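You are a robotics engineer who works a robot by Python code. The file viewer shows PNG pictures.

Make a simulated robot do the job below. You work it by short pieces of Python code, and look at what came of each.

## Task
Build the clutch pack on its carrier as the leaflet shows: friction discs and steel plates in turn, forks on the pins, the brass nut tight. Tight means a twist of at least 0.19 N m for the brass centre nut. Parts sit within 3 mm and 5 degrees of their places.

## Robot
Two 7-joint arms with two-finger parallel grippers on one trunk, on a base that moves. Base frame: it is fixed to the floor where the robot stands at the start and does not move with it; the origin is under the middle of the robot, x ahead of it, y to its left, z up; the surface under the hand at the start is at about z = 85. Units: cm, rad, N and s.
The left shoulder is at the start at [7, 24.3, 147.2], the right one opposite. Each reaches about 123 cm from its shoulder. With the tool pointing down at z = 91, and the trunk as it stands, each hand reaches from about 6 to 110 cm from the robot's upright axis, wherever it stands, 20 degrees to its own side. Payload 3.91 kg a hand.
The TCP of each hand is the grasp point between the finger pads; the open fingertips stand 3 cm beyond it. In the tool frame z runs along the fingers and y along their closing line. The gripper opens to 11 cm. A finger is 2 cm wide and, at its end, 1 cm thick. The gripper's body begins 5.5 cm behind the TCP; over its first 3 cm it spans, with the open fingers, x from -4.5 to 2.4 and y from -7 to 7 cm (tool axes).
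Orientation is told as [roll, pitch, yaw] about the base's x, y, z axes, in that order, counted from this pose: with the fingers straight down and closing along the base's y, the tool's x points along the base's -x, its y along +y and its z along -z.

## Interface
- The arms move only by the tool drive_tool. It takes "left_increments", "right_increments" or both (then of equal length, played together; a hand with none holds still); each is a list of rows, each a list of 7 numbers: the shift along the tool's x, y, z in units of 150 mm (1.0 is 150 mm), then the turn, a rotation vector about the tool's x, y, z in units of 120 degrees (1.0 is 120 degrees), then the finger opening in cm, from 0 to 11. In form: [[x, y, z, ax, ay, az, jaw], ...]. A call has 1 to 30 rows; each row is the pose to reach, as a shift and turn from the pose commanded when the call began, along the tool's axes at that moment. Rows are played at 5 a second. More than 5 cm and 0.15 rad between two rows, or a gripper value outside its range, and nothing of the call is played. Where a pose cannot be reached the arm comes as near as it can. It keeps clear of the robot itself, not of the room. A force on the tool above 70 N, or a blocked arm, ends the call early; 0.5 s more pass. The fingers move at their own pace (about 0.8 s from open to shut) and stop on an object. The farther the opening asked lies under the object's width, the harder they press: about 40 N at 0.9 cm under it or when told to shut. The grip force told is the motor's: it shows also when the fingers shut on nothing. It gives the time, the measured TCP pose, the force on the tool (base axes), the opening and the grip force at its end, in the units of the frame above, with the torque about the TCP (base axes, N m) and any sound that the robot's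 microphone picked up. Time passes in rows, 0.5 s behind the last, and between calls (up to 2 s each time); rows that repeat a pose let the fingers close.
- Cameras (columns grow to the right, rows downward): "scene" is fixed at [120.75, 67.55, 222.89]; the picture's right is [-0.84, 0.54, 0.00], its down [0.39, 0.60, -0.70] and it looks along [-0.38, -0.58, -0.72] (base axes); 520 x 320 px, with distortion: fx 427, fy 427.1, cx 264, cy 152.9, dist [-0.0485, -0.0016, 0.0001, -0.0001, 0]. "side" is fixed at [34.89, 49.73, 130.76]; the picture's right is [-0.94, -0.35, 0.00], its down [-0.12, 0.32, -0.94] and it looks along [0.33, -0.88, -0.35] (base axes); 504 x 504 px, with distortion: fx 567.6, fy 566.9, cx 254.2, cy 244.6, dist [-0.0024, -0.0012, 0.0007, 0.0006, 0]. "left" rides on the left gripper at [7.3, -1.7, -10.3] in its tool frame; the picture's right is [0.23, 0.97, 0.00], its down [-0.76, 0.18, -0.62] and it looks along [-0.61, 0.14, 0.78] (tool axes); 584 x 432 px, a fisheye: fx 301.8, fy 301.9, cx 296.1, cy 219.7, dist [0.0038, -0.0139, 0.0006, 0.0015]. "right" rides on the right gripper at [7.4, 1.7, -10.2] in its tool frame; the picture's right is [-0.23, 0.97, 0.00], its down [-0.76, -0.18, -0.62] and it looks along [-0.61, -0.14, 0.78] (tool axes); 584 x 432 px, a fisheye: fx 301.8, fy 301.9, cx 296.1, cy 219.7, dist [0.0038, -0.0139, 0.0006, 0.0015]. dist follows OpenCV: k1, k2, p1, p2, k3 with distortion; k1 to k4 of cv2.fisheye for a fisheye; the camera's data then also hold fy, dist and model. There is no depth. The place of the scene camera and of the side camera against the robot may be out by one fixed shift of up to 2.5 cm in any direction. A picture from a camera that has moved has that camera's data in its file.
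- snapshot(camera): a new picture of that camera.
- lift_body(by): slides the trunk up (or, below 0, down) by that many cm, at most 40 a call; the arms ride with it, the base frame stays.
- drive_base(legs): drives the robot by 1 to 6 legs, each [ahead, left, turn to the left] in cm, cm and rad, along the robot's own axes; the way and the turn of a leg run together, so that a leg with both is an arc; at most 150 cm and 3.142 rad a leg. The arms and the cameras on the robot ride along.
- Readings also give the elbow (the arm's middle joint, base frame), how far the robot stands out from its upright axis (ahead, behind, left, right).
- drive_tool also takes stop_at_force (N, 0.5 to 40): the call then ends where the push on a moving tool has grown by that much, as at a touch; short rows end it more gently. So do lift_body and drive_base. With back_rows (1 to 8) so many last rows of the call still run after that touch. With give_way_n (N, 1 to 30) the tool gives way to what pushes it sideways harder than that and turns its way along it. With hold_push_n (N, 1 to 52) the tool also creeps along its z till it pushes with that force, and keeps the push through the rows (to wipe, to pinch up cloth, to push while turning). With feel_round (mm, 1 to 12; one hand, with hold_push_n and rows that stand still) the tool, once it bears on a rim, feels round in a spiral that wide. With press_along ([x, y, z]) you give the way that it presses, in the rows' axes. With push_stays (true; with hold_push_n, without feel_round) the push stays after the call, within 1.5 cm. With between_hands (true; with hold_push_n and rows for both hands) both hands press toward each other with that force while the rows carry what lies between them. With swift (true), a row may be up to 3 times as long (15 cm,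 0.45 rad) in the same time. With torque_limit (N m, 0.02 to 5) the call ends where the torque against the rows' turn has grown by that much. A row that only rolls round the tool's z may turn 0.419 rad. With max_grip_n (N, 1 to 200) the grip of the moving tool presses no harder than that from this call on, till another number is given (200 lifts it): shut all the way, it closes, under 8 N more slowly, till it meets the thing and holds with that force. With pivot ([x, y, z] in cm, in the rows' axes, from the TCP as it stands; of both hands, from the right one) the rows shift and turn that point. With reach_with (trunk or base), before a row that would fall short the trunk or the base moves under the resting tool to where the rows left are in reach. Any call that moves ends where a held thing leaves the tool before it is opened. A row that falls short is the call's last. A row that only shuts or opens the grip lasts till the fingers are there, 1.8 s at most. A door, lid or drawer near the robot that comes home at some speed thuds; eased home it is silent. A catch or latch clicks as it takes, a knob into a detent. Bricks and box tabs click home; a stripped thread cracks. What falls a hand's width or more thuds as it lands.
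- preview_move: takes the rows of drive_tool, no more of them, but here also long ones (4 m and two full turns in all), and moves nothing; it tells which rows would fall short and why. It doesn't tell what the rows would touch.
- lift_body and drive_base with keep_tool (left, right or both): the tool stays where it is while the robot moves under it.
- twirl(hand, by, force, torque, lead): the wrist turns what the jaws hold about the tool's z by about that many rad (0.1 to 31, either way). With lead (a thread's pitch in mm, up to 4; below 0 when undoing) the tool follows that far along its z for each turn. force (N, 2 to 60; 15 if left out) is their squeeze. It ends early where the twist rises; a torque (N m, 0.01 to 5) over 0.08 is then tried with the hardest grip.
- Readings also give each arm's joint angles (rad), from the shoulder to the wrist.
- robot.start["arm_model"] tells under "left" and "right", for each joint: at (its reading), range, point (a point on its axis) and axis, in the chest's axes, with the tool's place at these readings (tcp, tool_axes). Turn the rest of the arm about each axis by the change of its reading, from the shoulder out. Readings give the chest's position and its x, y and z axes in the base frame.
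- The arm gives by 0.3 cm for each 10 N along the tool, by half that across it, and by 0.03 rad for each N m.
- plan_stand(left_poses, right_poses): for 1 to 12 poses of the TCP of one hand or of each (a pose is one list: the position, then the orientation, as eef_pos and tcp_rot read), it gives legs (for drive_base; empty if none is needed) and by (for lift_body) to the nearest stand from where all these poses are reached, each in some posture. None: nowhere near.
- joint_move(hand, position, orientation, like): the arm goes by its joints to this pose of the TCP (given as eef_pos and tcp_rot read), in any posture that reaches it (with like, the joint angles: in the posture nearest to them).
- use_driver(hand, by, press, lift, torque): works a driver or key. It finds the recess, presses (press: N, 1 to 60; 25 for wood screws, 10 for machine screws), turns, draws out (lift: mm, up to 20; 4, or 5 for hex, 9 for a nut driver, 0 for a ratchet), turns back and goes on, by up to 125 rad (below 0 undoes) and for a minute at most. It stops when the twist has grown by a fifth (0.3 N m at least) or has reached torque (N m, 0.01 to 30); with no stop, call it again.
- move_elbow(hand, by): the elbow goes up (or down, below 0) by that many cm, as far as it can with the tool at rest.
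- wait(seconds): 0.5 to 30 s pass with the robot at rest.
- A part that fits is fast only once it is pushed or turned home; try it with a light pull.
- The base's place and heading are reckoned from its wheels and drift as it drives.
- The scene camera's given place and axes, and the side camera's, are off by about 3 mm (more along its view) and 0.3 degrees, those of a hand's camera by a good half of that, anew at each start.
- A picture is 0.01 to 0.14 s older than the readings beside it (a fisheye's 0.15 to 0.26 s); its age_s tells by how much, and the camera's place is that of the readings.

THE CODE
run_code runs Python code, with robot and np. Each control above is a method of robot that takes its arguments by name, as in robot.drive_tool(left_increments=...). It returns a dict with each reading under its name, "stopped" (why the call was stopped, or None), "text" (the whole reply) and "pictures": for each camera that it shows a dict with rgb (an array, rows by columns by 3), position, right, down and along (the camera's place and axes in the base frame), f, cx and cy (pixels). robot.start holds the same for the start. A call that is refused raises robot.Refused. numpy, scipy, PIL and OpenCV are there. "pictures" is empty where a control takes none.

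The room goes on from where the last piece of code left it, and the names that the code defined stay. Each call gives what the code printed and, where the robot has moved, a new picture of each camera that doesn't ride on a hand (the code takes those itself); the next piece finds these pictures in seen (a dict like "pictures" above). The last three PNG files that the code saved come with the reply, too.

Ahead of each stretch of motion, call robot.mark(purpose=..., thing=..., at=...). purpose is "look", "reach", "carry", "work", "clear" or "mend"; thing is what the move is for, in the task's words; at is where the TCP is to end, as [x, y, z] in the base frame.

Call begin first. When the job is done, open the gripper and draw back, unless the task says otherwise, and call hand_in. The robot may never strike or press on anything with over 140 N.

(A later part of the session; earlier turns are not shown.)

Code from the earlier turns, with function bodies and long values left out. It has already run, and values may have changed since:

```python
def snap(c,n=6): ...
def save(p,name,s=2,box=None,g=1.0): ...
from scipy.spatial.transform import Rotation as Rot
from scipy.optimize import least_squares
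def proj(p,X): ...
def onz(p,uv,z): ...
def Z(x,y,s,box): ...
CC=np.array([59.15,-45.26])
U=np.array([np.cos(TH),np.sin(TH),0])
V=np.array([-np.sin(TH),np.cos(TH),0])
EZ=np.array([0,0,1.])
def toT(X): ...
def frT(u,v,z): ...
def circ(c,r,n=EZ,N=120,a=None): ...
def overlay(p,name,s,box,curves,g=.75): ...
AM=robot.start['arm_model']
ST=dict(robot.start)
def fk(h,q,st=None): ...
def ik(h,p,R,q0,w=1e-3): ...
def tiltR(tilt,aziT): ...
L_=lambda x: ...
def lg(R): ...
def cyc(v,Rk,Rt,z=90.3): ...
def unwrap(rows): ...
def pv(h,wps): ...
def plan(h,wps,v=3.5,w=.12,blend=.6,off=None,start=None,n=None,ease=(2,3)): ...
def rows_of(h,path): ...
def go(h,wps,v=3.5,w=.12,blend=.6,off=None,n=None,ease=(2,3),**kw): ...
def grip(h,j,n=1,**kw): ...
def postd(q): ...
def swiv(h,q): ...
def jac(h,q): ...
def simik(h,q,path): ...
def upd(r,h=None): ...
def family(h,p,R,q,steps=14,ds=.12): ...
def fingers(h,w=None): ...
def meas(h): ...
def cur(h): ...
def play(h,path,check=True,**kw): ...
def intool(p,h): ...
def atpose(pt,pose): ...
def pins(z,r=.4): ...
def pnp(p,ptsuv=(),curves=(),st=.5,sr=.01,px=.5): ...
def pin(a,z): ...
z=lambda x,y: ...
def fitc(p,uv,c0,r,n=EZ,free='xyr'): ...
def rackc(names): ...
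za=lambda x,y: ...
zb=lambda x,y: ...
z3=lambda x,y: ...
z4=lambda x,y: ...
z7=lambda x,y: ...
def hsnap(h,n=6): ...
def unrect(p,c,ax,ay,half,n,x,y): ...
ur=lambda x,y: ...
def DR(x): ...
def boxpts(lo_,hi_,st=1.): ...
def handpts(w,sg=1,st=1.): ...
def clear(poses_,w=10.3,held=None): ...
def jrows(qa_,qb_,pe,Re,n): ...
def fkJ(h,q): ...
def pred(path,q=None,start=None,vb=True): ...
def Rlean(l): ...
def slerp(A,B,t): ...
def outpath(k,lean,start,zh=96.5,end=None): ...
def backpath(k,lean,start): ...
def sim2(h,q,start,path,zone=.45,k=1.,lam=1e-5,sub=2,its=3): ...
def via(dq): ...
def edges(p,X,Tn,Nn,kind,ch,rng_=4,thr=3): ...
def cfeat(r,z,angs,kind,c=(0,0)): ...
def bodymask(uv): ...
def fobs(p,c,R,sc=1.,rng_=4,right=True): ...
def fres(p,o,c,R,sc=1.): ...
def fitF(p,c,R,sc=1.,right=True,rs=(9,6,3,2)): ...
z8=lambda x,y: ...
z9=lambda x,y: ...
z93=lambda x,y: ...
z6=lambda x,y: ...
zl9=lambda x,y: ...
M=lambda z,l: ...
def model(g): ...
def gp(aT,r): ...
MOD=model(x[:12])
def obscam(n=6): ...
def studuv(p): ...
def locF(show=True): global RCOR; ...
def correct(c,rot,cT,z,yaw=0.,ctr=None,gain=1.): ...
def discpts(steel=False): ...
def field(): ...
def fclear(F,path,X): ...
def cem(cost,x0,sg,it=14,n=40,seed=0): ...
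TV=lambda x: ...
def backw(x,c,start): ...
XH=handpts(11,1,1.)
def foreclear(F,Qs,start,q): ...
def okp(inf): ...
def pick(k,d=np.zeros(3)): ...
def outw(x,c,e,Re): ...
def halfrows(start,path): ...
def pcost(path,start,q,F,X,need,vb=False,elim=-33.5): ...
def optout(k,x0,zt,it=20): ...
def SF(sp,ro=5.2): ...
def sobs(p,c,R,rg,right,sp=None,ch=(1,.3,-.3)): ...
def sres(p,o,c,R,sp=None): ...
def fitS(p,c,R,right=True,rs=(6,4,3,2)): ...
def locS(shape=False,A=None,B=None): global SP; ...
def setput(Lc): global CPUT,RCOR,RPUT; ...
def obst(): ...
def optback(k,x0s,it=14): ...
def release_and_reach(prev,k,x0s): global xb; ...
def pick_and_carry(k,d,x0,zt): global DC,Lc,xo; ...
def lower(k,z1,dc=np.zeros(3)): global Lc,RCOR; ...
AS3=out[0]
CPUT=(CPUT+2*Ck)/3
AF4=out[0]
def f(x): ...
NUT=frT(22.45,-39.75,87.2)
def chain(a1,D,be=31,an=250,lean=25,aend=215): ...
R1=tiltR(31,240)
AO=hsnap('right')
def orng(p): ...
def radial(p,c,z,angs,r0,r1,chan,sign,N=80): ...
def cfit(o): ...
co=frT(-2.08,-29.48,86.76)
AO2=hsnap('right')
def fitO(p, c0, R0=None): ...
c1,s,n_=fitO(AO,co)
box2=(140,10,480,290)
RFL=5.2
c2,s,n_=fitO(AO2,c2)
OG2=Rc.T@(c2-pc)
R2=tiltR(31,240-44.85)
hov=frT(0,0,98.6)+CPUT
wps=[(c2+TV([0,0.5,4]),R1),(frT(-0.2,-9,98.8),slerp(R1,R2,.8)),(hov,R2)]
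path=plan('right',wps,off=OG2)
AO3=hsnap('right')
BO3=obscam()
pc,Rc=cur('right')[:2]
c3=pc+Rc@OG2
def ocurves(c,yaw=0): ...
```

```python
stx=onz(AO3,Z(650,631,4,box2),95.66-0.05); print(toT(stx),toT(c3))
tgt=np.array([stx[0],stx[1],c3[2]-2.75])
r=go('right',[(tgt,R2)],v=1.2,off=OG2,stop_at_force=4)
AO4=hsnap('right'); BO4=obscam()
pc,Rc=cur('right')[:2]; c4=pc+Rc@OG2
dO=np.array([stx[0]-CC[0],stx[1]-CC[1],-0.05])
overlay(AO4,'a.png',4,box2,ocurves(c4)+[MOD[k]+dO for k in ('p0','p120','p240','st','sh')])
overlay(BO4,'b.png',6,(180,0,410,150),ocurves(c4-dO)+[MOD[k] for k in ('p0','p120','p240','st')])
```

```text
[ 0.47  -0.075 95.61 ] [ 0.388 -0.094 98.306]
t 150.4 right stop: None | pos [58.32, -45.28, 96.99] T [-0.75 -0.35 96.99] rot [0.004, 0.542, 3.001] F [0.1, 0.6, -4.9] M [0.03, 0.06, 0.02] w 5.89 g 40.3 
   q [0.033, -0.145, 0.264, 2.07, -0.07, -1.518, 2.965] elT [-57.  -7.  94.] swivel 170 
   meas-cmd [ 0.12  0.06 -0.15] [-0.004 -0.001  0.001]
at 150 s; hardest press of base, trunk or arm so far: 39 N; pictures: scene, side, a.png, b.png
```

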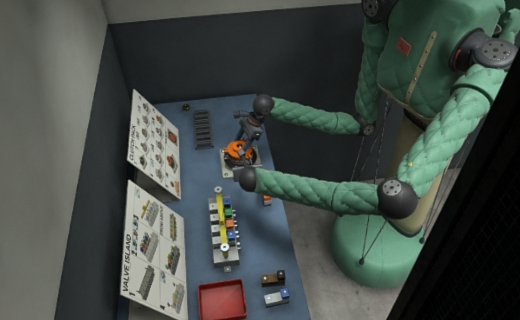

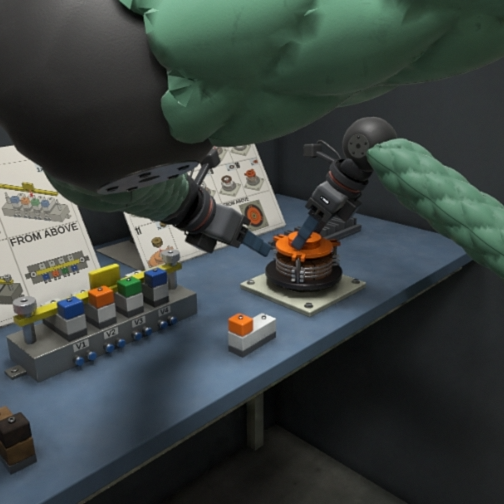

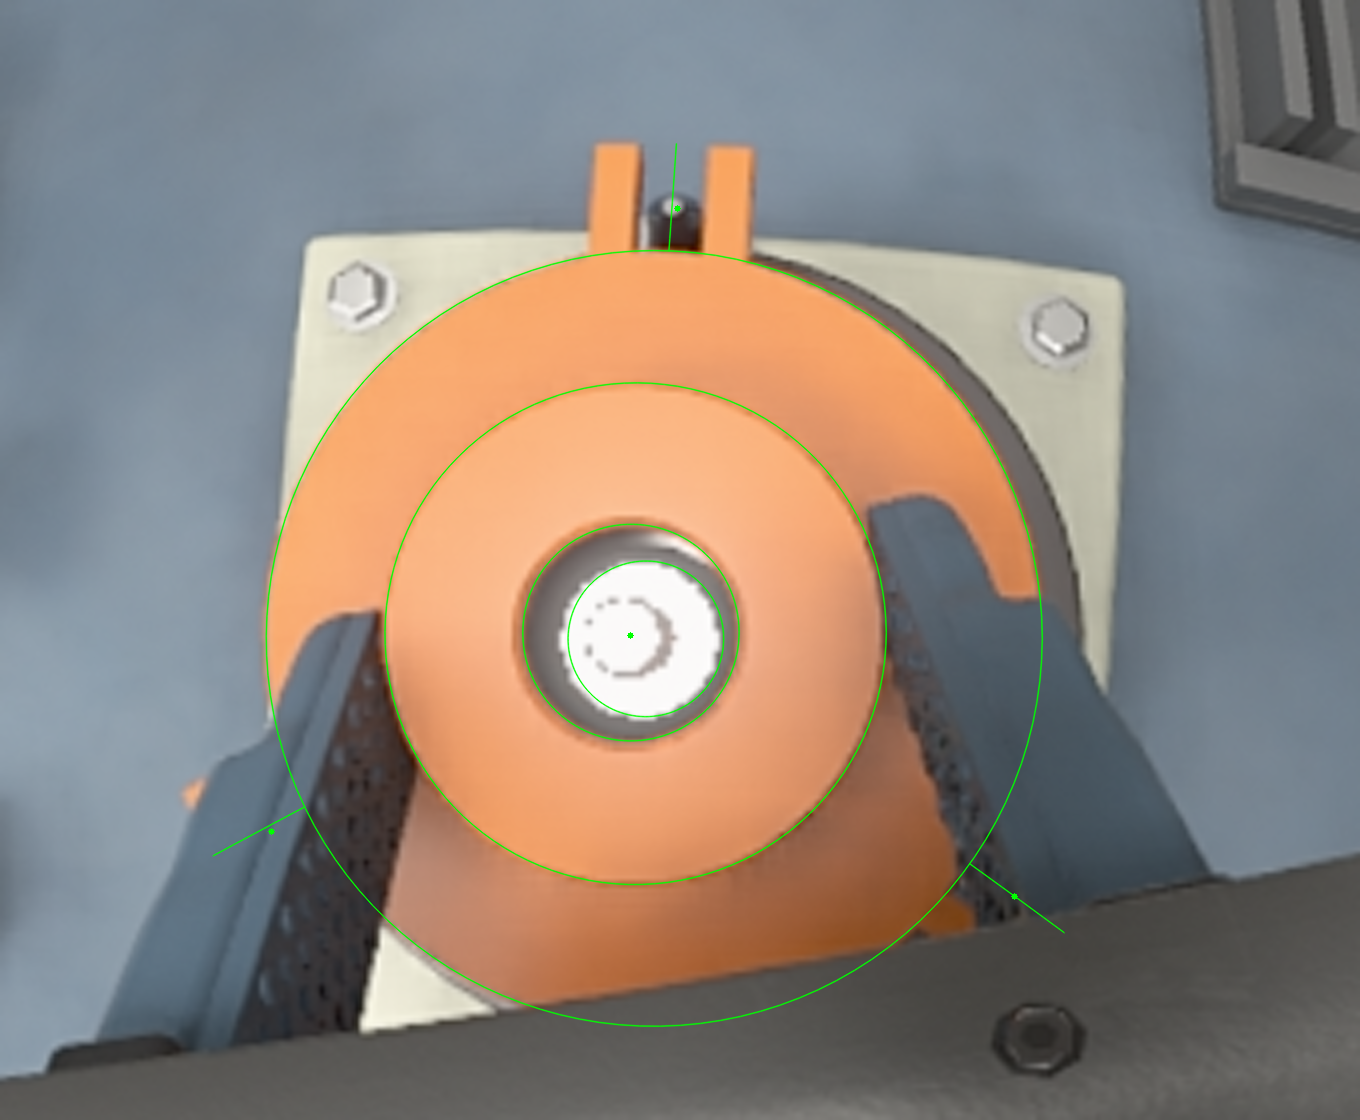

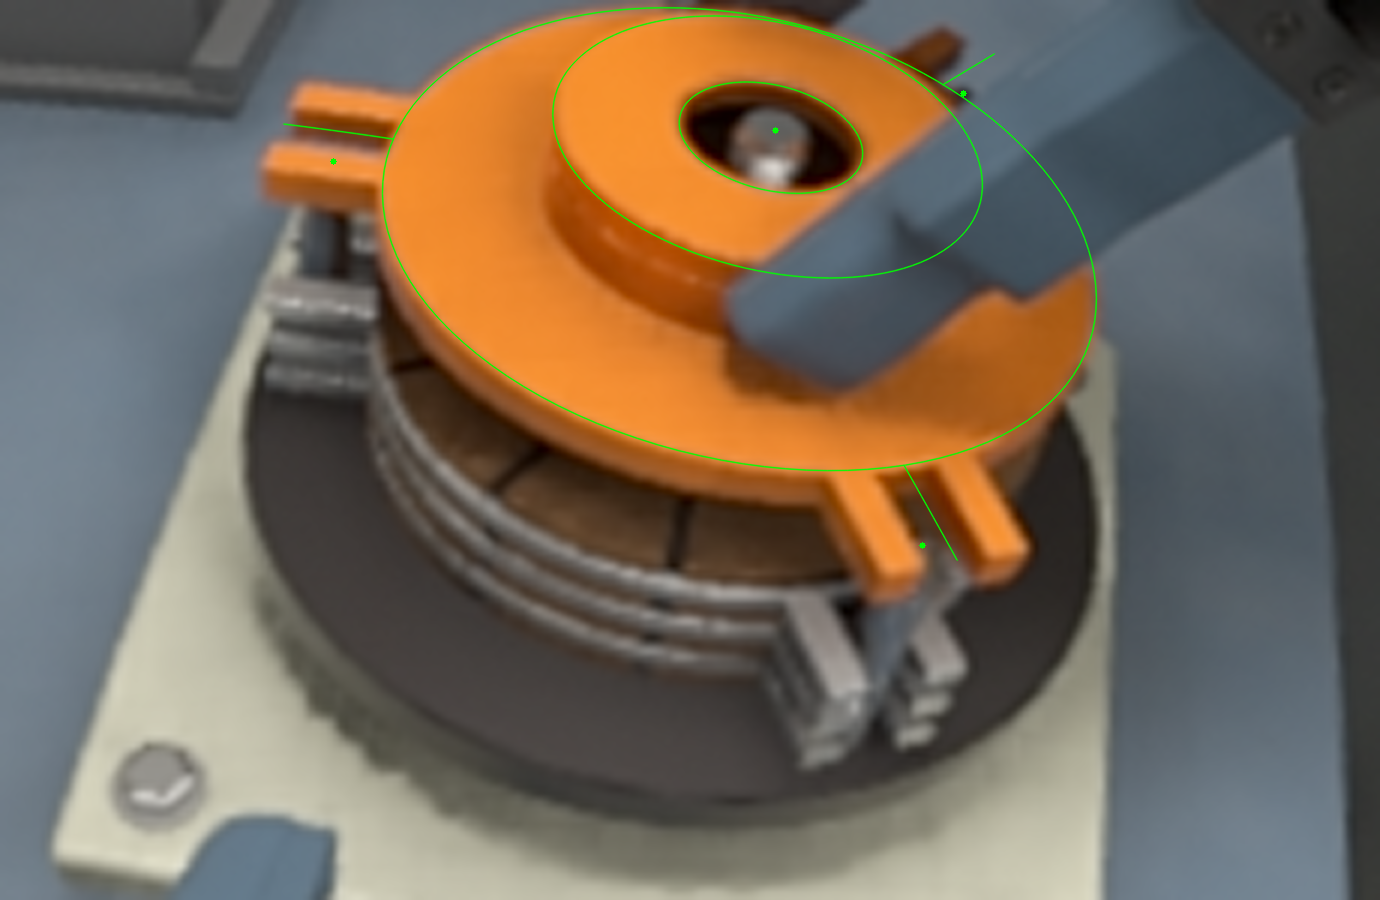

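```python
stx=onz(AO4,Z(626,637,4,box2),95.61); print(toT(stx),toT(c4))
tgt=np.array([stx[0],stx[1],c4[2]-2.0])
r=go('right',[(tgt,R2)],v=0.45,off=OG2,stop_at_force=8)
AO5=hsnap('right'); BO5=obscam()
pc,Rc=cur('right')[:2]; c5=pc+Rc@OG2; print(toT(c5))
overlay(AO5,'a.png',4,box2,ocurves(c5)+[MOD[k]+dO for k in ('p0','p120','p240','st','sh')])
overlay(BO5,'b.png',6,(180,0,410,150),ocurves(frT(0,0,93.85))+[MOD[k] for k in ('p0','p120','p240','st')])
save(snap('side'),'c.png',8,(240,200,380,310),0.8)
```

```text
[ 0.442 -0.034 95.61 ] [ 0.507 -0.058 95.513]
t 152.4 right stop: stopped in row 7 (right hand): the force on the tool changed by as much as was asked; the commanded pose now lies on the row's line, as far along as the tool got | pos [58.13, -45.33, 95.56] T [-0.91 -0.47 95.56] rot [0.002, 0.545, 2.999] F [0.8, 0.4, -0.6] M [0.06, -0.08, 0.04] w 5.89 g 39.9 
   q [0.023, -0.154, 0.271, 2.053, -0.065, -1.484, 2.957] elT [-58.  -7.  93.] swivel 169 
   extra {'stopped in row 7 (right hand)': "the force on the tool changed by as much as was asked; the commanded pose now lies on the row's line, as far along as the tool got"}
[ 0.441 -0.138 93.986]
at 152 s; hardest press of base, trunk or arm so far: 39 N; pictures: scene, side, a.png, b.png, c.png
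```

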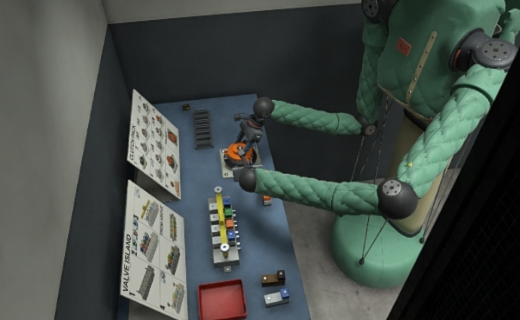

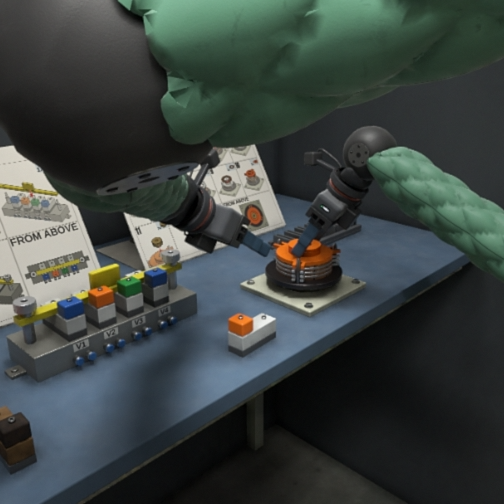

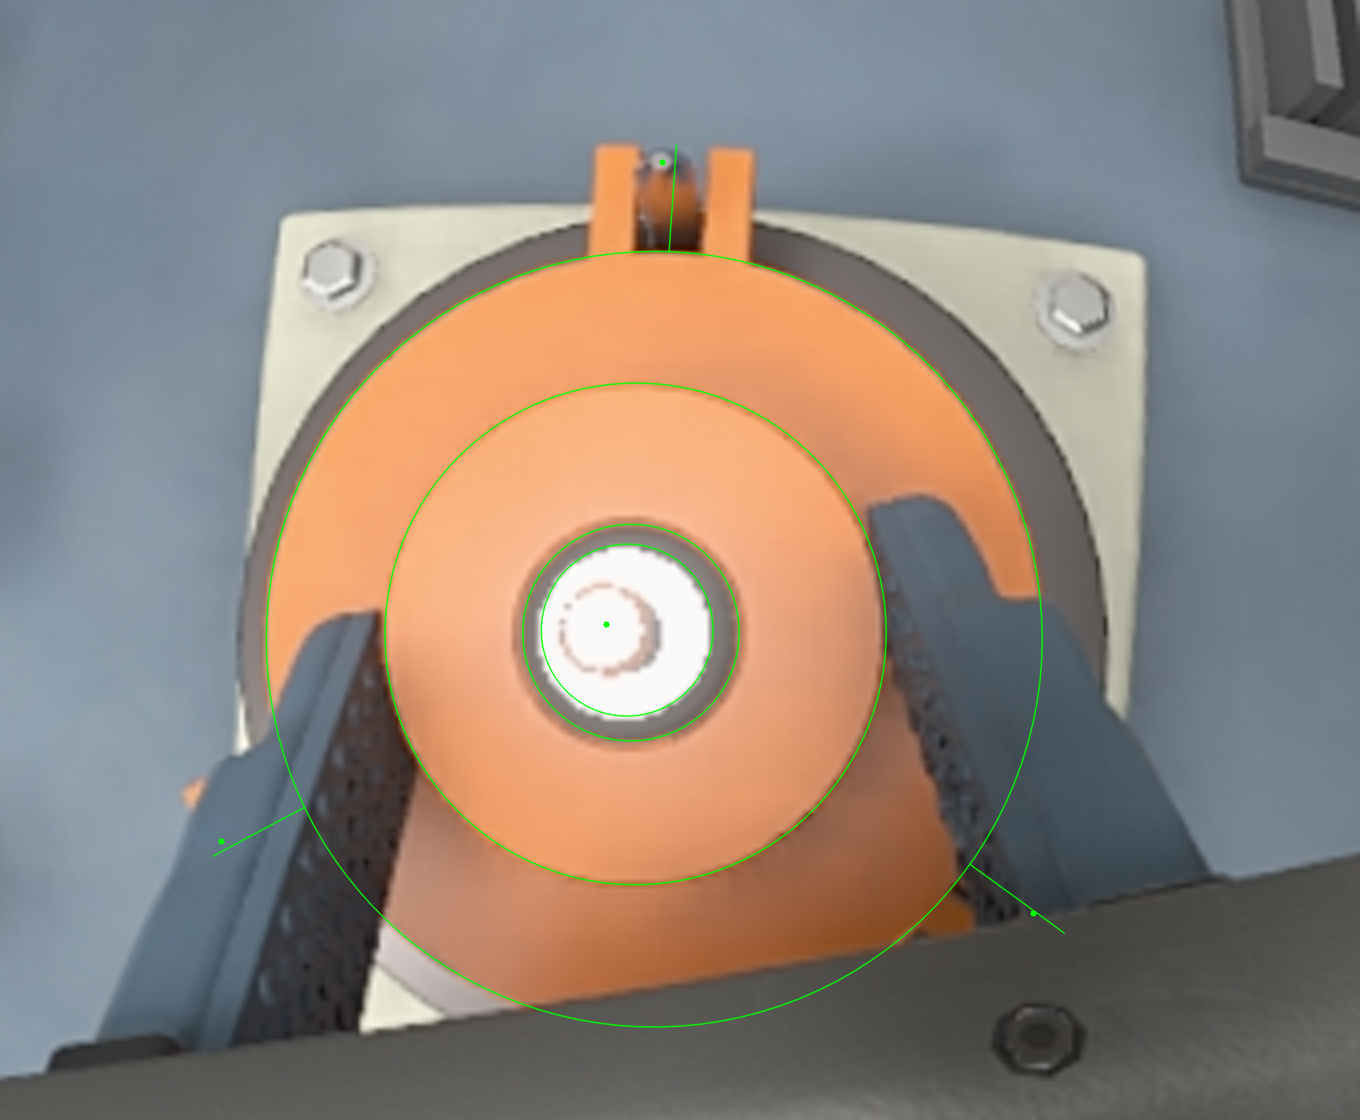

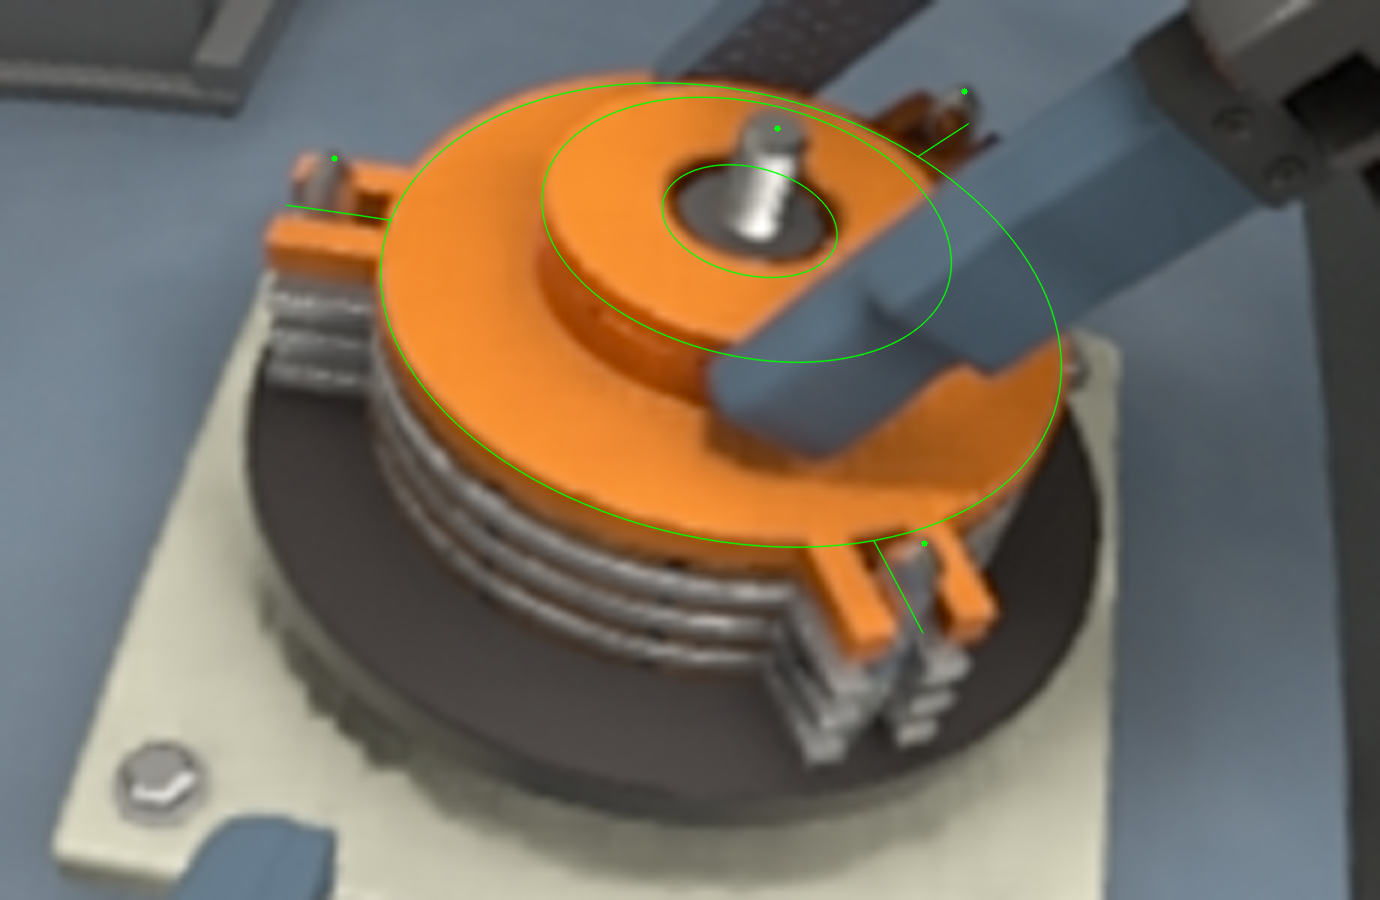

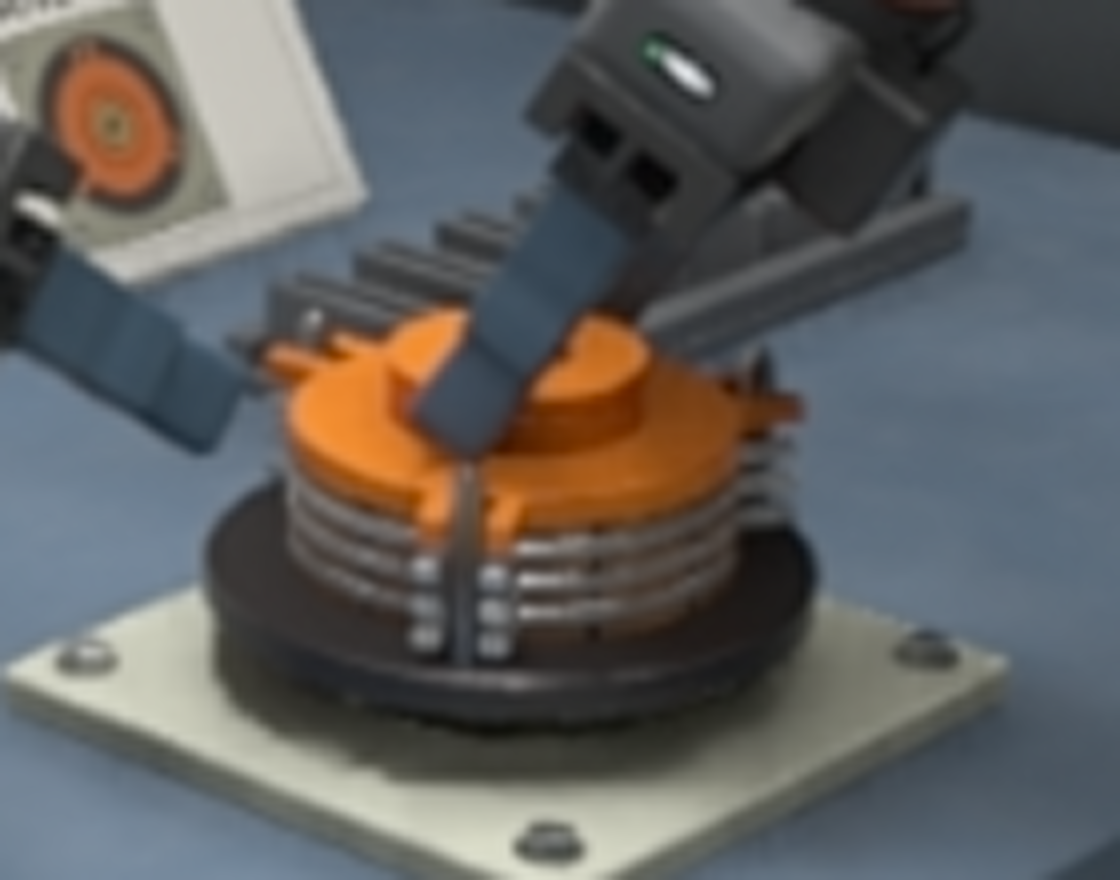

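```python
print(r['text'][-700:])
print([j['range'] for j in AM['right']['joints']] if 'joints' in AM['right'] else {k:(v if k!='tool_axes' else 0) for k,v in AM['right'].items()})
qr=np.array(r['right_joint angles'])
o=fk('right',qr); print([np.shape(x) for x in o])
print(ST.keys() if hasattr(ST,'keys') else type(ST))
```

```text
0.06, -0.08, 0.04]
right_width: 5.89
right_grip_force: 39.9
right_joint angles: [0.023, -0.154, 0.271, 2.053, -0.065, -1.484, 2.957]
right_elbow: [3.74, -28.43, 93.46]
right joints allow a turn about the tool's z of: [0.0, -6.283]
trunk travel left (down, up): [-91.7, 2.3]
robot x, y, heading: [-8.19, -11.28, -0.004]
stands out: [86.8, 27.0, 46.2, 39.0]
chest position: [-6.86, -11.56, 147.09]
chest axes: [[1.0, -0.0018, -0.0088], [0.0018, 1.0, 0.0], [0.0088, 0.0, 1.0]]
hardest press of base, trunk or arm so far: 39 N
stops so far: 1
stopped in row 7 (right hand): the force on the tool changed by as much as was asked; the commanded pose now lies on the row's line, as far along as the tool got
{'at': [1.29172, -0.14486, 1.46067, 1.93278, 1.81793, 1.73067, 1.38946], 'range': [[-1.15192, 2.96706], [-0.40143, 2.56563], [-2.56563, 2.56563], [0.03491, 2.51327], [-2.86234, 2.86234], [-2.00713, 2.00713], [-3.00197, 3.00197]], 'point': [[5.37, -15.35, 0.16], [5.37, -24.01, 0.18], [20.85, -21.68, -4.08], [57.6, -19.88, -13.75], [58.23, -36.18, -12.04], [52.08, -69.13, -6.68], [52.19, -69.14, -12.18]], 'axis': [[0.0, -1.0, 0.0016], [-0.2648, -0.0016, -0.9643], [0.9542, 0.1439, -0.2623], [-0.2479, -0.1104, -0.9625], [-0.1814, -0.9706, 0.158], [0.9834, -0.1802, 0.0215], [0.0213, -0.0027, -0.9998]], 'slides': [False, False, False, False, False, False, False], 'tcp': [52.48, -69.18, -25.67], 'tool_axes': 0}
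[(3,), (3, 3), (7, 3)]
dict_keys(['stopped', 'text', 'time', 'left_eef_pos', 'left_tcp_rot', 'left_contact_force', 'left_wrist_torque', 'left_width', 'left_grip_force', 'left_joint angles', 'left_elbow', 'right_eef_pos', 'right_tcp_rot', 'right_contact_force', 'right_wrist_torque', 'right_width', 'right_grip_force', 'right_joint angles', 'right_elbow', 'trunk travel left (down, up)', 'robot x, y, heading', 'stands out', 'chest position', 'chest axes', 'pictures', 'arm_model', "left joints allow a turn about the tool's z of", 'the left upper arm leant on something, up to 94 N', 'hardest press of base, trunk or arm so far', 'stops so far', 'stopped in row 4 (left hand)', 'stopped in row 20 (left hand)', "right joints allow a turn about the tool's z of", 'left_mean force', 'right_mean force', 'right hand out of reach, approached as far as the arm can', 'stopped in row 5 (right hand)', 'stopped in row 7 (right hand)'])
at 152 s; hardest press of base, trunk or arm so far: 39 N; pictures: none, as the robot has not moved
```

```python
def stand(du=0,dv=0,dz=0,rot=0):
    st=dict(ST)
    b=np.array([ST['robot x, y, heading'][0],ST['robot x, y, heading'][1],0])
    Rz=Rot.from_euler('z',rot,degrees=True).as_matrix()
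    st['chest position']=list(b+Rz@(np.array(ST['chest position'])-b)+TV([du,dv,dz]))
    st['chest axes']=[list(Rz@np.array(a)) for a in ST['chest axes']]
    return st
def ikel(h,p,R,ev,st,q0):
    def f(q):
        pp,RR,pts=fk(h,q,st)
        return np.r_[(pp-p)*.1,lg(RR@R.T),(toT(pts[3])[1]-ev)*.02]
    s=least_squares(f,q0); return s.x,s.cost
for (du,dv,dz) in [(0,0,0),(0,0,2.2),(-5,0,2.2),(-10,0,2.2),(-15,0,0)]:
    st=stand(du,dv,dz); print('stand',du,dv,dz)
    for zt in (99.5,97.3):
        for ev in (-35,-25,-15,-5,5,12):
            q,cst=ikel('right',frT(.45,-.07,zt),tiltR(1e-3,250),ev,st,qr)
            print('  ',zt,ev,np.round(q,2),np.round(toT(fk('right',q,st)[2][3])),round(cst,5))
```

```text
stand 0 0 0
   99.5 -35 [ 0.3   0.58 -0.33  1.86  0.68 -1.91  2.78] [-33. -35. 105.] 0.0
   99.5 -25 [ 0.24  0.33 -0.09  1.86  0.39 -2.05  2.53] [-38. -25.  98.] 0.0
   99.5 -15 [ 0.24  0.12  0.09  1.86  0.11 -2.11  2.27] [-42. -15.  96.] 0.0
   99.5 -5 [ 0.27 -0.08  0.25  1.86 -0.17 -2.1   2.02] [-44.  -5.  96.] 0.0
   99.5 5 [ 0.34 -0.27  0.44  1.86 -0.43 -2.04  1.78] [-45.   5.  99.] 0.0
   99.5 12 [ 0.42 -0.41  0.59  1.86 -0.61 -1.96  1.62] [-45.  12. 103.] 0.0
   97.3 -35 [ 0.28  0.58 -0.34  1.84  0.66 -1.88  2.77] [-33. -35. 104.] 0.0
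   97.3 -25 [ 0.22  0.33 -0.09  1.84  0.38 -2.01  2.51] [-39. -25.  98.] 0.0
   97.3 -15 [ 0.22  0.11  0.09  1.84  0.1  -2.07  2.26] [-43. -15.  96.] 0.0
   97.3 -5 [ 0.26 -0.09  0.26  1.84 -0.17 -2.06  2.01] [-45.  -5.  96.] 0.0
   97.3 5 [ 0.33 -0.28  0.45  1.84 -0.42 -2.    1.78] [-46.   5.  99.] 0.0
   97.3 12 [ 0.41 -0.41  0.61  1.84 -0.6  -1.92  1.62] [-46.  12. 102.] 0.0
stand 0 0 2.2
   99.5 -35 [ 0.28  0.58 -0.34  1.84  0.66 -1.88  2.77] [-33. -35. 106.] 0.0
   99.5 -25 [ 0.22  0.33 -0.09  1.84  0.38 -2.01  2.51] [-39. -25. 100.] 0.0
   99.5 -15 [ 0.22  0.11  0.09  1.84  0.1  -2.07  2.26] [-43. -15.  98.] 0.0
   99.5 -5 [ 0.26 -0.09  0.26  1.84 -0.17 -2.06  2.01] [-45.  -5.  98.] 0.0
   99.5 5 [ 0.33 -0.28  0.45  1.84 -0.42 -2.    1.78] [-46.   5. 101.] 0.0
   99.5 12 [ 0.41 -0.41  0.61  1.84 -0.6  -1.92  1.62] [-46.  12. 105.] 0.0
   97.3 -35 [ 0.27  0.57 -0.35  1.81  0.65 -1.84  2.76] [-34. -35. 106.] 0.0
   97.3 -25 [ 0.21  0.32 -0.09  1.81  0.36 -1.97  2.5 ] [-40. -25. 100.] 0.0
   97.3 -15 [ 0.21  0.11  0.09  1.81  0.09 -2.03  2.25] [-44. -15.  98.] 0.0
   97.3 -5 [ 0.24 -0.09  0.27  1.81 -0.17 -2.02  2.01] [-46.  -5.  98.] 0.0
   97.3 5 [ 0.32 -0.29  0.46  1.81 -0.42 -1.95  1.78] [-47.   5. 101.] 0.0
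   97.3 12 [ 0.4  -0.42  0.62  1.81 -0.59 -1.87  1.63] [-47.  12. 104.] 0.0
stand -5 0 2.2
   99.5 -35 [ 0.38  0.62 -0.41  1.72  0.72 -1.82  2.76] [-34. -35. 109.] 0.0
   99.5 -25 [ 0.31  0.36 -0.12  1.72  0.42 -1.97  2.51] [-40. -25. 102.] 0.0
   99.5 -15 [ 0.3   0.14  0.09  1.72  0.13 -2.03  2.26] [-43. -15.  99.] 0.0
   99.5 -5 [ 0.34 -0.06  0.28  1.72 -0.16 -2.03  2.01] [-46.  -5. 100.] 0.0
   99.5 5 [ 0.41 -0.25  0.48  1.72 -0.43 -1.97  1.78] [-47.   5. 102.] 0.0
   99.5 12 [ 0.5  -0.38  0.66  1.72 -0.62 -1.88  1.62] [-47.  12. 106.] 0.0
   97.3 -35 [ 0.37  0.61 -0.42  1.69  0.71 -1.78  2.75] [-35. -35. 109.] 0.0
   97.3 -25 [ 0.29  0.36 -0.12  1.69  0.4  -1.93  2.5 ] [-40. -25. 102.] 0.0
   97.3 -15 [ 0.29  0.14  0.09  1.69  0.12 -1.99  2.25] [-44. -15.  99.] 0.0
   97.3 -5 [ 0.32 -0.06  0.28  1.69 -0.16 -1.99  2.01] [-46.  -5.  99.] 0.0
   97.3 5 [ 0.4  -0.25  0.49  1.69 -0.43 -1.92  1.78] [-47.   5. 102.] 0.0
   97.3 12 [ 0.49 -0.38  0.67  1.69 -0.61 -1.84  1.63] [-47.  12. 106.] 0.0
stand -10 0 2.2
   99.5 -35 [ 0.5   0.66 -0.52  1.6   0.8  -1.74  2.75] [-35. -35. 113.] 0.0
   99.5 -25 [ 0.39  0.4  -0.16  1.6   0.46 -1.92  2.5 ] [-41. -25. 105.] 0.0
   99.5 -15 [ 0.38  0.18  0.07  1.6   0.15 -1.99  2.25] [-44. -15. 101.] 0.0
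   99.5 -5 [ 0.42 -0.02  0.29  1.6  -0.15 -1.99  2.01] [-46.  -5. 101.] 0.0
   99.5 5 [ 0.5  -0.22  0.52  1.6  -0.44 -1.93  1.78] [-47.   5. 104.] 0.0
   99.5 12 [ 0.6  -0.35  0.71  1.6  -0.65 -1.84  1.63] [-47.  12. 108.] 0.0
   97.3 -35 [ 0.49  0.66 -0.54  1.57  0.8  -1.7   2.75] [-35. -35. 112.] 0.0
   97.3 -25 [ 0.38  0.39 -0.17  1.57  0.45 -1.88  2.49] [-41. -25. 104.] 0.0
   97.3 -15 [ 0.37  0.17  0.07  1.57  0.14 -1.95  2.25] [-45. -15. 101.] 0.0
   97.3 -5 [ 0.41 -0.03  0.29  1.57 -0.15 -1.95  2.01] [-47.  -5. 101.] 0.0
   97.3 5 [ 0.49 -0.22  0.53  1.57 -0.44 -1.89  1.78] [-48.   5. 104.] 0.0
   97.3 12 [ 0.59 -0.35  0.73  1.57 -0.64 -1.8   1.63] [-47.  12. 108.] 0.0
stand -15 0 0
   99.5 -35 [ 0.66  0.71 -0.67  1.48  0.91 -1.68  2.75] [-35. -35. 115.] 0.0
   99.5 -25 [ 0.5   0.44 -0.22  1.48  0.52 -1.89  2.5 ] [-41. -25. 106.] 0.0
   99.5 -15 [ 0.48  0.21  0.05  1.48  0.18 -1.98  2.25] [-44. -15. 102.] 0.0
   99.5 -5 [ 0.51  0.01  0.29  1.48 -0.14 -1.98  2.01] [-47.  -5. 102.] 0.0
   99.5 5 [ 0.6  -0.18  0.54  1.48 -0.46 -1.91  1.78] [-47.   5. 105.] 0.0
   99.5 12 [ 0.7  -0.31  0.76  1.48 -0.69 -1.82  1.62] [-47.  12. 109.] 0.0
   97.3 -35 [ 0.65  0.71 -0.7   1.46  0.91 -1.64  2.75] [-35. -35. 115.] 0.0
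   97.3 -25 [ 0.49  0.43 -0.23  1.46  0.51 -1.86  2.49] [-42. -25. 105.] 0.0
   97.3 -15 [ 0.47  0.21  0.05  1.46  0.18 -1.94  2.25] [-45. -15. 102.] 0.0
   97.3 -5 [ 0.5   0.01  0.29  1.46 -0.14 -1.94  2.01] [-47.  -5. 102.] 0.0
   97.3 5 [ 0.59 -0.19  0.56  1.46 -0.46 -1.87  1.78] [-48.   5. 105.] 0.0
   97.3 12 [ 0.69 -0.32  0.78  1.46 -0.69 -1.78  1.63] [-48.  12. 109.] 0.0
at 152 s; hardest press of base, trunk or arm so far: 39 N; pictures: none, as the robot has not moved
```

```python
for nm,p in (('n1.png',AS3),('n2.png',AF4)):
    uv=proj(p,NUT); uv=np.ravel(uv); print(uv,toT(p['position']))
    b=(int(uv[0])-50,int(uv[1])-45,int(uv[0])+50,int(uv[1])+45)
    save(p,nm,9,b,0.6)
save(snap('side'),'c.png',8,(110,130,300,290),0.9)
ql=np.array(r['left_joint angles'])
for a in (0,45,90,135,180):
    o=ik('left',frT(0,0,98),tiltR(1e-3,a),ql); q=o[0] if isinstance(o,tuple) else o
    print(a,np.round(q,2),toT(fk('left',q)[2][3]),postd(q))
print(AM['left']['range'])
```

```text
[392.761 129.253] [ 16.954 -21.491 102.375]
[386.08  195.234] [ 16.92  -10.701 102.342]
0 [ 1.23 -0.13 -1.74  1.23 -1.86  1.35 -2.13] [-28.668  39.293 128.842] 32.39567747152925
45 [ 1.18 -0.12 -1.67  1.23 -1.92  1.4  -1.36] [-29.487  39.268 126.728] 32.18931782126064
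90 [ 1.4  -0.18 -1.99  1.23 -1.6   1.16 -0.52] [-26.099  37.688 137.118] 34.61303381227259
135 [ 1.42 -0.19 -2.01  1.23 -1.57  1.14  0.26] [-25.882  37.343 138.018] 34.985426880797284
180 [ 1.49 -0.22 -2.1   1.23 -1.47  1.06  1.04] [-25.269  35.966 140.955] 36.38770076951096
[[-1.15192, 2.96706], [-0.40143, 2.56563], [-2.56563, 2.56563], [0.03491, 2.51327], [-2.86234, 2.86234], [-2.00713, 2.00713], [-3.00197, 3.00197]]
at 152 s; hardest press of base, trunk or arm so far: 39 N; pictures: n1.png, n2.png, c.png
```

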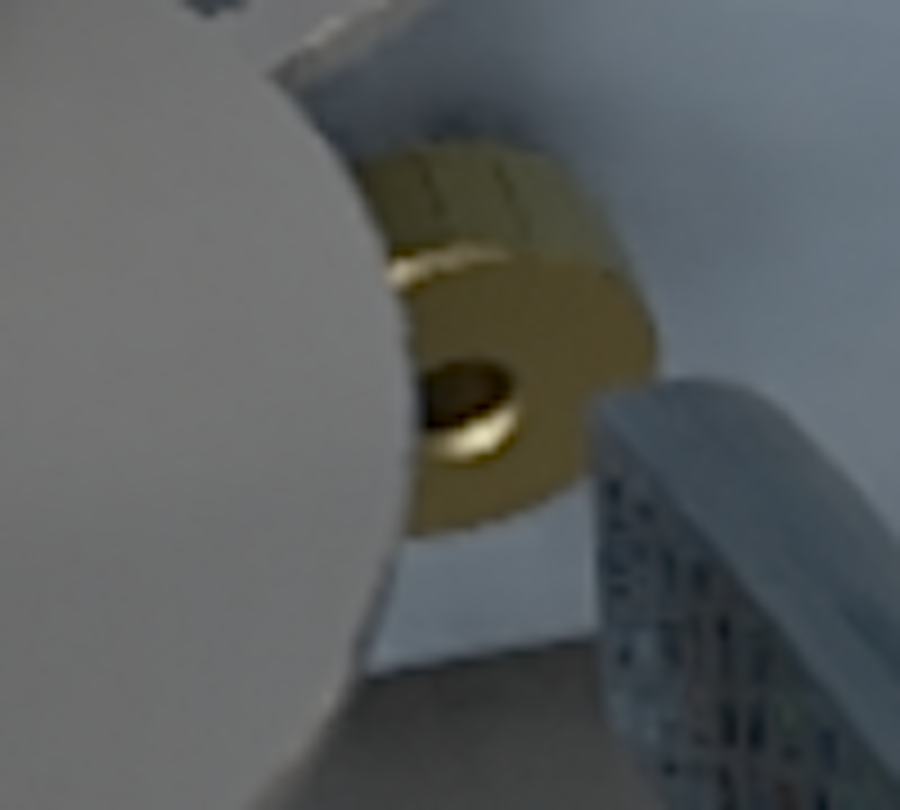

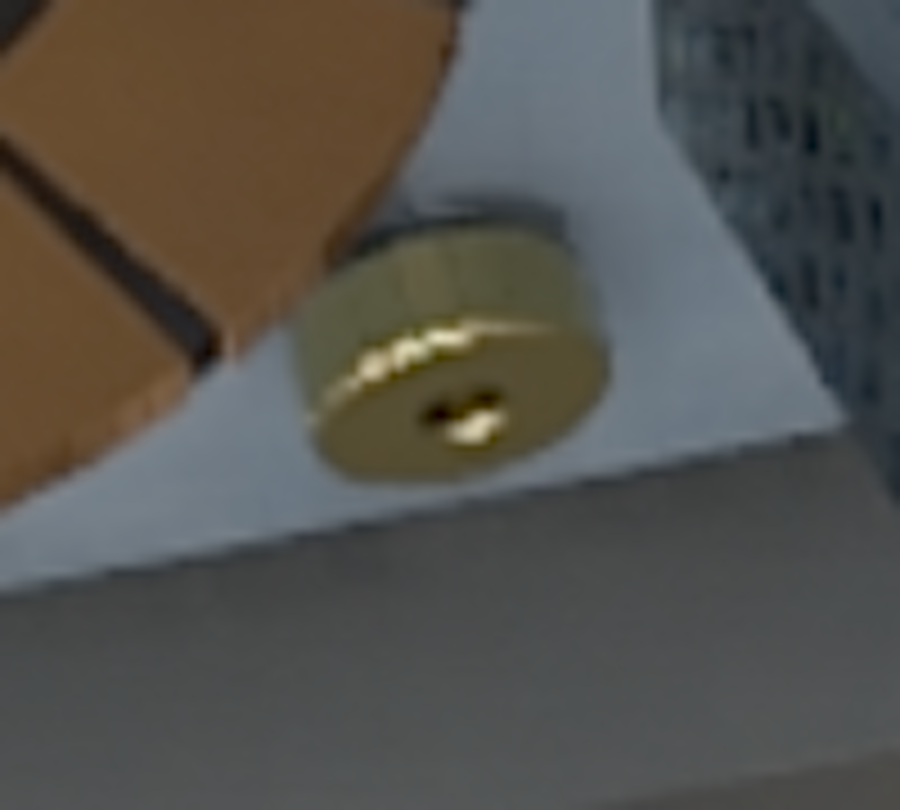

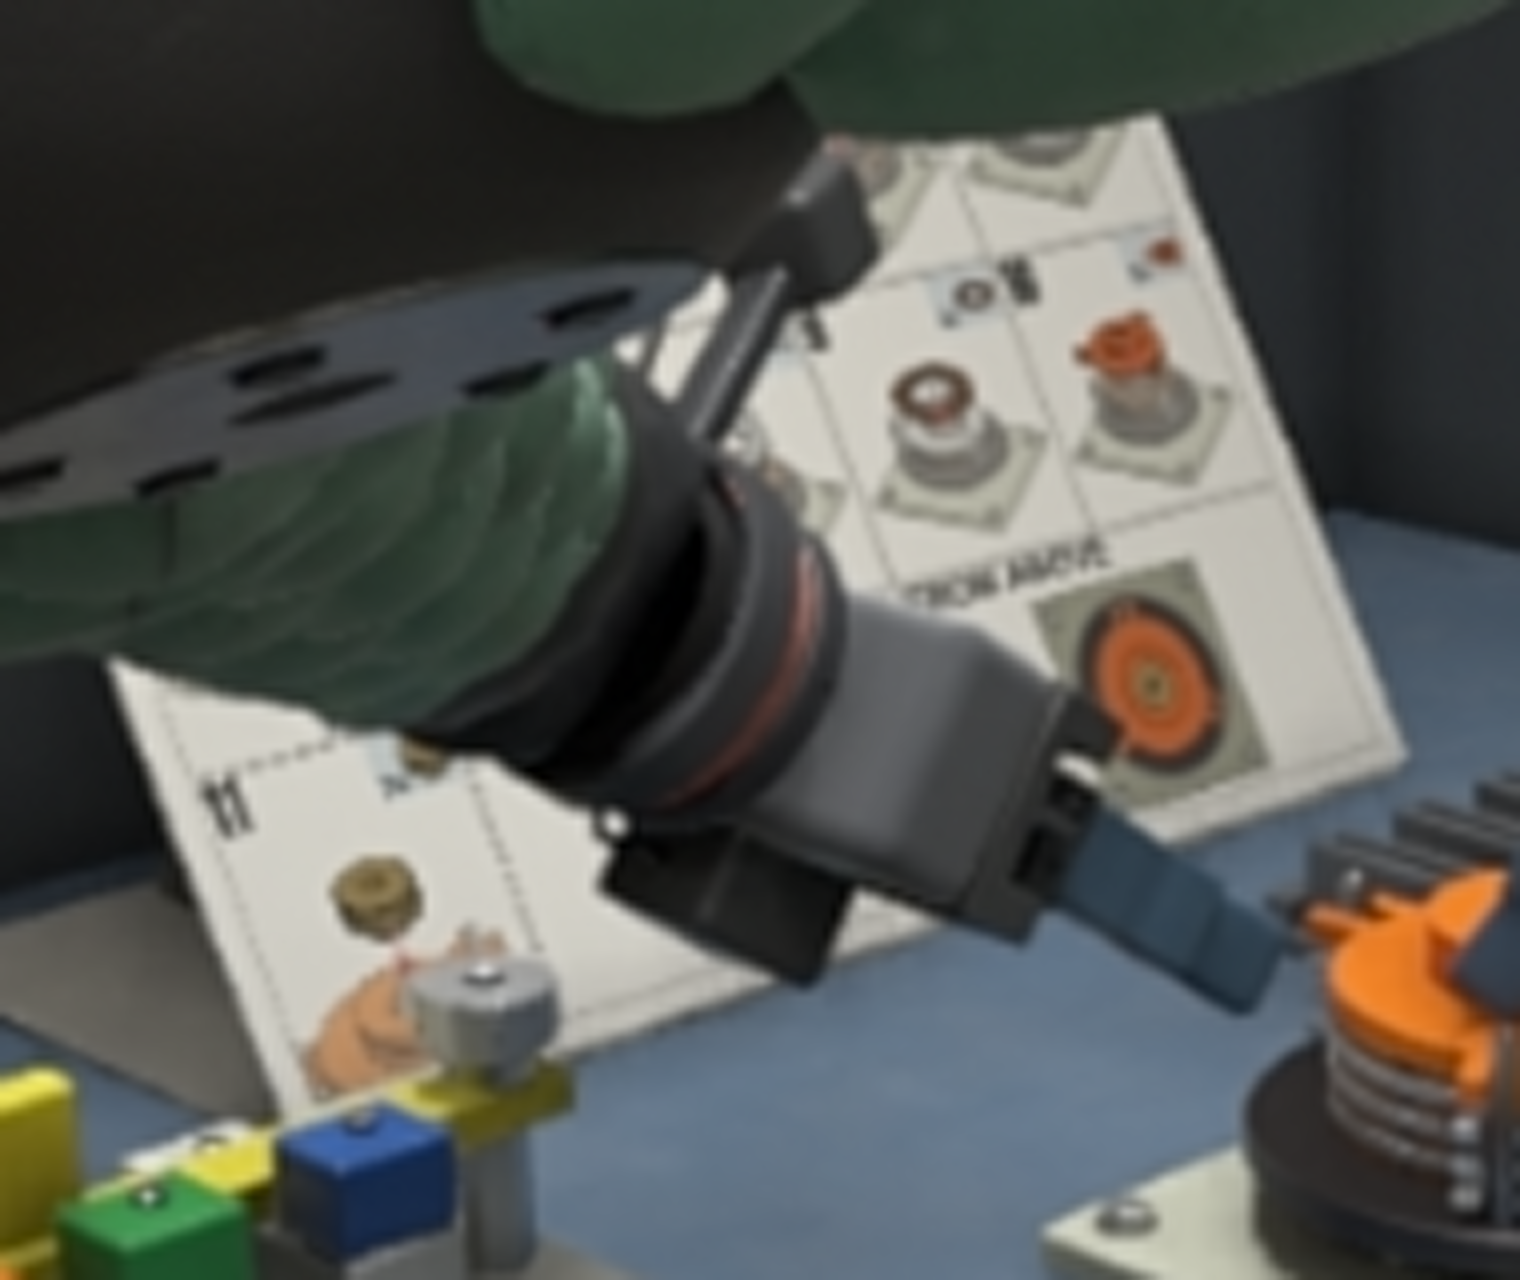

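```python
NG=np.array([0.30,0.03,1.75])   # nut-top centre in tool frame (tilt 31)
print(np.shape(XH), XH.min(0), XH.max(0))
cn=frT(22.45,-39.75,87.3)
pc,Rc=cur('right')[:2]; c5=pc+Rc@NG
def nutpath(t,a,hv=3.5):
    Rn=tiltR(t,a)
    return [(c5+TV([0,0,4.6]),Rc,7.4),(frT(12,-22,97),slerp(Rc,Rn,.6),6.2),(cn+hv*EZ,Rn,5.6)],Rn
for t,a in [(31,190),(31,200),(31,210),(25,200),(25,215),(20,220),(35,195)]:
    wps,Rn=nutpath(t,a)
    path=plan('right',wps,off=NG)
    p2=plan('right',[(cn,Rn,5.)],off=NG,start=path[-1],v=1.2)
    full=list(path)+list(p2)
    vm=min(((x[0]+XH@x[1].T-np.r_[CC[:2],0])@V).min() for x in full)
    wr=toT(full[-1][0]+full[-1][1]@np.array([0,0,-19]))
    print(t,a,'hand vmin',round(vm,1),'wrist',wr); pred(full)
```

```text
(1252, 3) [ -4.5  -6.9 -23. ] [9.7 6.9 3. ]
Traceback (most recent call last):
  File "code97", line 11, in <module>
    p2=plan('right',[(cn,Rn,5.)],off=NG,start=path[-1],v=1.2)
  File "code20", line 8, in plan
    p0,Rs=start or cur(h)
    ^^^^^
ValueError: too many values to unpack (expected 2)
at 152 s; hardest press of base, trunk or arm so far: 39 N; pictures: none, as the robot has not moved
```

```python
for t,a in [(31,190),(31,200),(31,210),(25,200),(25,215),(20,220),(35,195)]:
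    wps,Rn=nutpath(t,a)
    path=plan('right',wps,off=NG)
    p2=plan('right',[(cn,Rn,5.)],off=NG,start=tuple(path[-1][:2]),v=1.2)
    full=list(path)+list(p2)
    vm=min(((x[0]+XH@x[1].T-np.r_[CC[:2],0])@V).min() for x in full)
    wr=toT(full[-1][0]+full[-1][1]@np.array([0,0,-19]))
    print(t,a,'hand vmin',round(vm,1),'wrist',wr); pred(full)
```

```text
31 190 hand vmin -47.7 wrist [ 11.667 -41.621 104.932]
  elbow v [ -5.  -3.  -3.  -4.  -4.  -5.  -6.  -8.  -9. -10. -11. -12. -14. -16. -17. -19. -20. -20. -20. -20. -20. -20. -20. -20.] margin 0.08 q2min -0.21 end [ 0.37  0.22  0.83  1.36  0.19 -1.32  2.5 ]
31 200 hand vmin -48.9 wrist [ 12.156 -43.465 104.932]
  elbow v [ -5.  -3.  -3.  -4.  -5.  -7.  -8.  -9. -11. -13. -14. -16. -18. -19. -21. -23. -23. -24. -24. -24. -24. -24. -24. -24.] margin 0.08 q2min -0.21 end [ 0.34  0.28  0.78  1.33  0.34 -1.36  2.37]
31 210 hand vmin -50.9 wrist [ 12.957 -45.196 104.932]
  elbow v [ -5.  -3.  -3.  -4.  -6.  -8.  -9. -11. -13. -15. -17. -19. -21. -23. -24. -26. -27. -27. -27. -27. -27. -27. -27. -27.] margin 0.09 q2min -0.21 end [ 0.32  0.34  0.73  1.28  0.46 -1.4   2.24]
25 200 hand vmin -48.6 wrist [ 13.944 -42.814 105.979]
  elbow v [ -5.  -3.  -3.  -4.  -5.  -6.  -8.  -9. -11. -12. -14. -16. -18. -20. -21. -23. -24. -24. -24. -24. -24. -24. -24. -24.] margin 0.08 q2min -0.21 end [ 0.36  0.3   0.75  1.3   0.26 -1.43  2.4 ]
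25 215 hand vmin -50.7 wrist [ 15.027 -44.911 105.979]
  elbow v [ -5.  -3.  -3.  -5.  -6.  -8. -10. -12. -14. -16. -19. -21. -23. -25. -26. -28. -29. -29. -29. -29. -29. -29. -29. -29.] margin 0.09 q2min -0.21 end [ 0.33  0.39  0.66  1.24  0.44 -1.47  2.21]
20 220 hand vmin -50.3 wrist [ 16.778 -44.47  106.696]
  elbow v [ -5.  -3.  -3.  -5.  -7.  -9. -11. -13. -15. -18. -20. -22. -24. -26. -28. -30. -30. -31. -31. -31. -31. -31. -31. -31.] margin 0.09 q2min -0.21 end [ 0.34  0.44  0.59  1.21  0.45 -1.52  2.19]
35 195 hand vmin -48.5 wrist [ 10.709 -42.865 104.125]
  elbow v [ -5.  -3.  -3.  -4.  -5.  -6.  -7.  -9. -10. -11. -13. -14. -16. -18. -19. -21. -22. -22. -22. -22. -22. -22. -22. -22.] margin 0.08 q2min -0.21 end [ 0.33  0.24  0.81  1.36  0.32 -1.28  2.42]
at 152 s; hardest press of base, trunk or arm so far: 39 N; pictures: none, as the robot has not moved
```

```python
for t,a in [(31,165),(31,172),(31,180)]:
    Rn=tiltR(t,a)
    wps=[(c5+TV([0,0,4.6]),Rc,7.4),(frT(12,-22,97),slerp(Rc,Rn,.4),6.2),(cn+3.5*EZ,Rn,5.6)]
    path=plan('right',wps,off=NG)
    p2=plan('right',[(cn,Rn,5.)],off=NG,start=tuple(path[-1][:2]),v=1.2)
    full=list(path)+list(p2)
    vm=min(((x[0]+XH@x[1].T-np.r_[CC[:2],0])@V).min() for x in full)
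    wr=toT(full[-1][0]+full[-1][1]@np.array([0,0,-19]))
    print(t,a,'hand vmin',round(vm,1),'wrist',wr); pred(full)
    print(robot.preview_move(right_increments=rows_of('right',path))['text'][:300])
for x in path: print(toT(x[0]+x[1]@NG),round(x[2],2))
```

```text
31 165 hand vmin -46.7 wrist [ 11.886 -36.888 104.932]
  elbow v [-5. -3. -3. -3. -3. -4. -4. -5. -5. -6. -6. -7. -7. -7. -8. -8. -8. -8. -7. -6. -6. -6. -5. -5.] margin 0.08 q2min -0.21 end [ 0.63 -0.    1.16  1.4  -0.31 -1.17  2.63]
every row is in reach
31 172 hand vmin -46.7 wrist [ 11.616 -38.197 104.932]
  elbow v [ -5.  -3.  -3.  -3.  -4.  -4.  -5.  -6.  -6.  -7.  -8.  -8.  -9. -10. -10. -11. -11. -11. -10. -10. -10. -10.  -9.  -9.] margin 0.08 q2min -0.21 end [ 0.54  0.05  1.06  1.39 -0.17 -1.23  2.59]
every row is in reach
31 180 hand vmin -46.6 wrist [ 11.506 -39.72  104.932]
  elbow v [ -5.  -3.  -3.  -3.  -4.  -5.  -6.  -7.  -8.  -9.  -9. -10. -11. -12. -13. -14. -15. -15. -15. -15. -15. -15. -14. -14.] margin 0.08 q2min -0.21 end [ 0.45  0.13  0.94  1.38  0.01 -1.28  2.57]
every row is in reach
[ 0.242 -0.231 95.273] 5.47
[ 0.385 -0.495 97.141] 6.48
[ 1.253 -2.102 98.464] 7.19
[ 2.72  -4.818 98.429] 7.14
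[ 4.276 -7.699 98.193] 6.99
[  5.834 -10.584  97.952] 6.83
[  7.392 -13.469  97.712] 6.67
[  8.95  -16.354  97.471] 6.51
[ 10.509 -19.235  97.217] 6.35
[ 12.078 -22.076  96.794] 6.21
[ 13.666 -24.827  96.002] 6.11
[ 15.263 -27.542  95.064] 6.01
[ 16.86  -30.255  94.117] 5.92
[ 18.457 -32.968  93.169] 5.83
[ 20.054 -35.681  92.221] 5.74
[ 21.252 -37.715  91.511] 5.67
[ 22.051 -39.072  91.037] 5.62
[ 22.45 -39.75  90.8 ] 5.6
at 152 s; hardest press of base, trunk or arm so far: 39 N; pictures: scene, side
```

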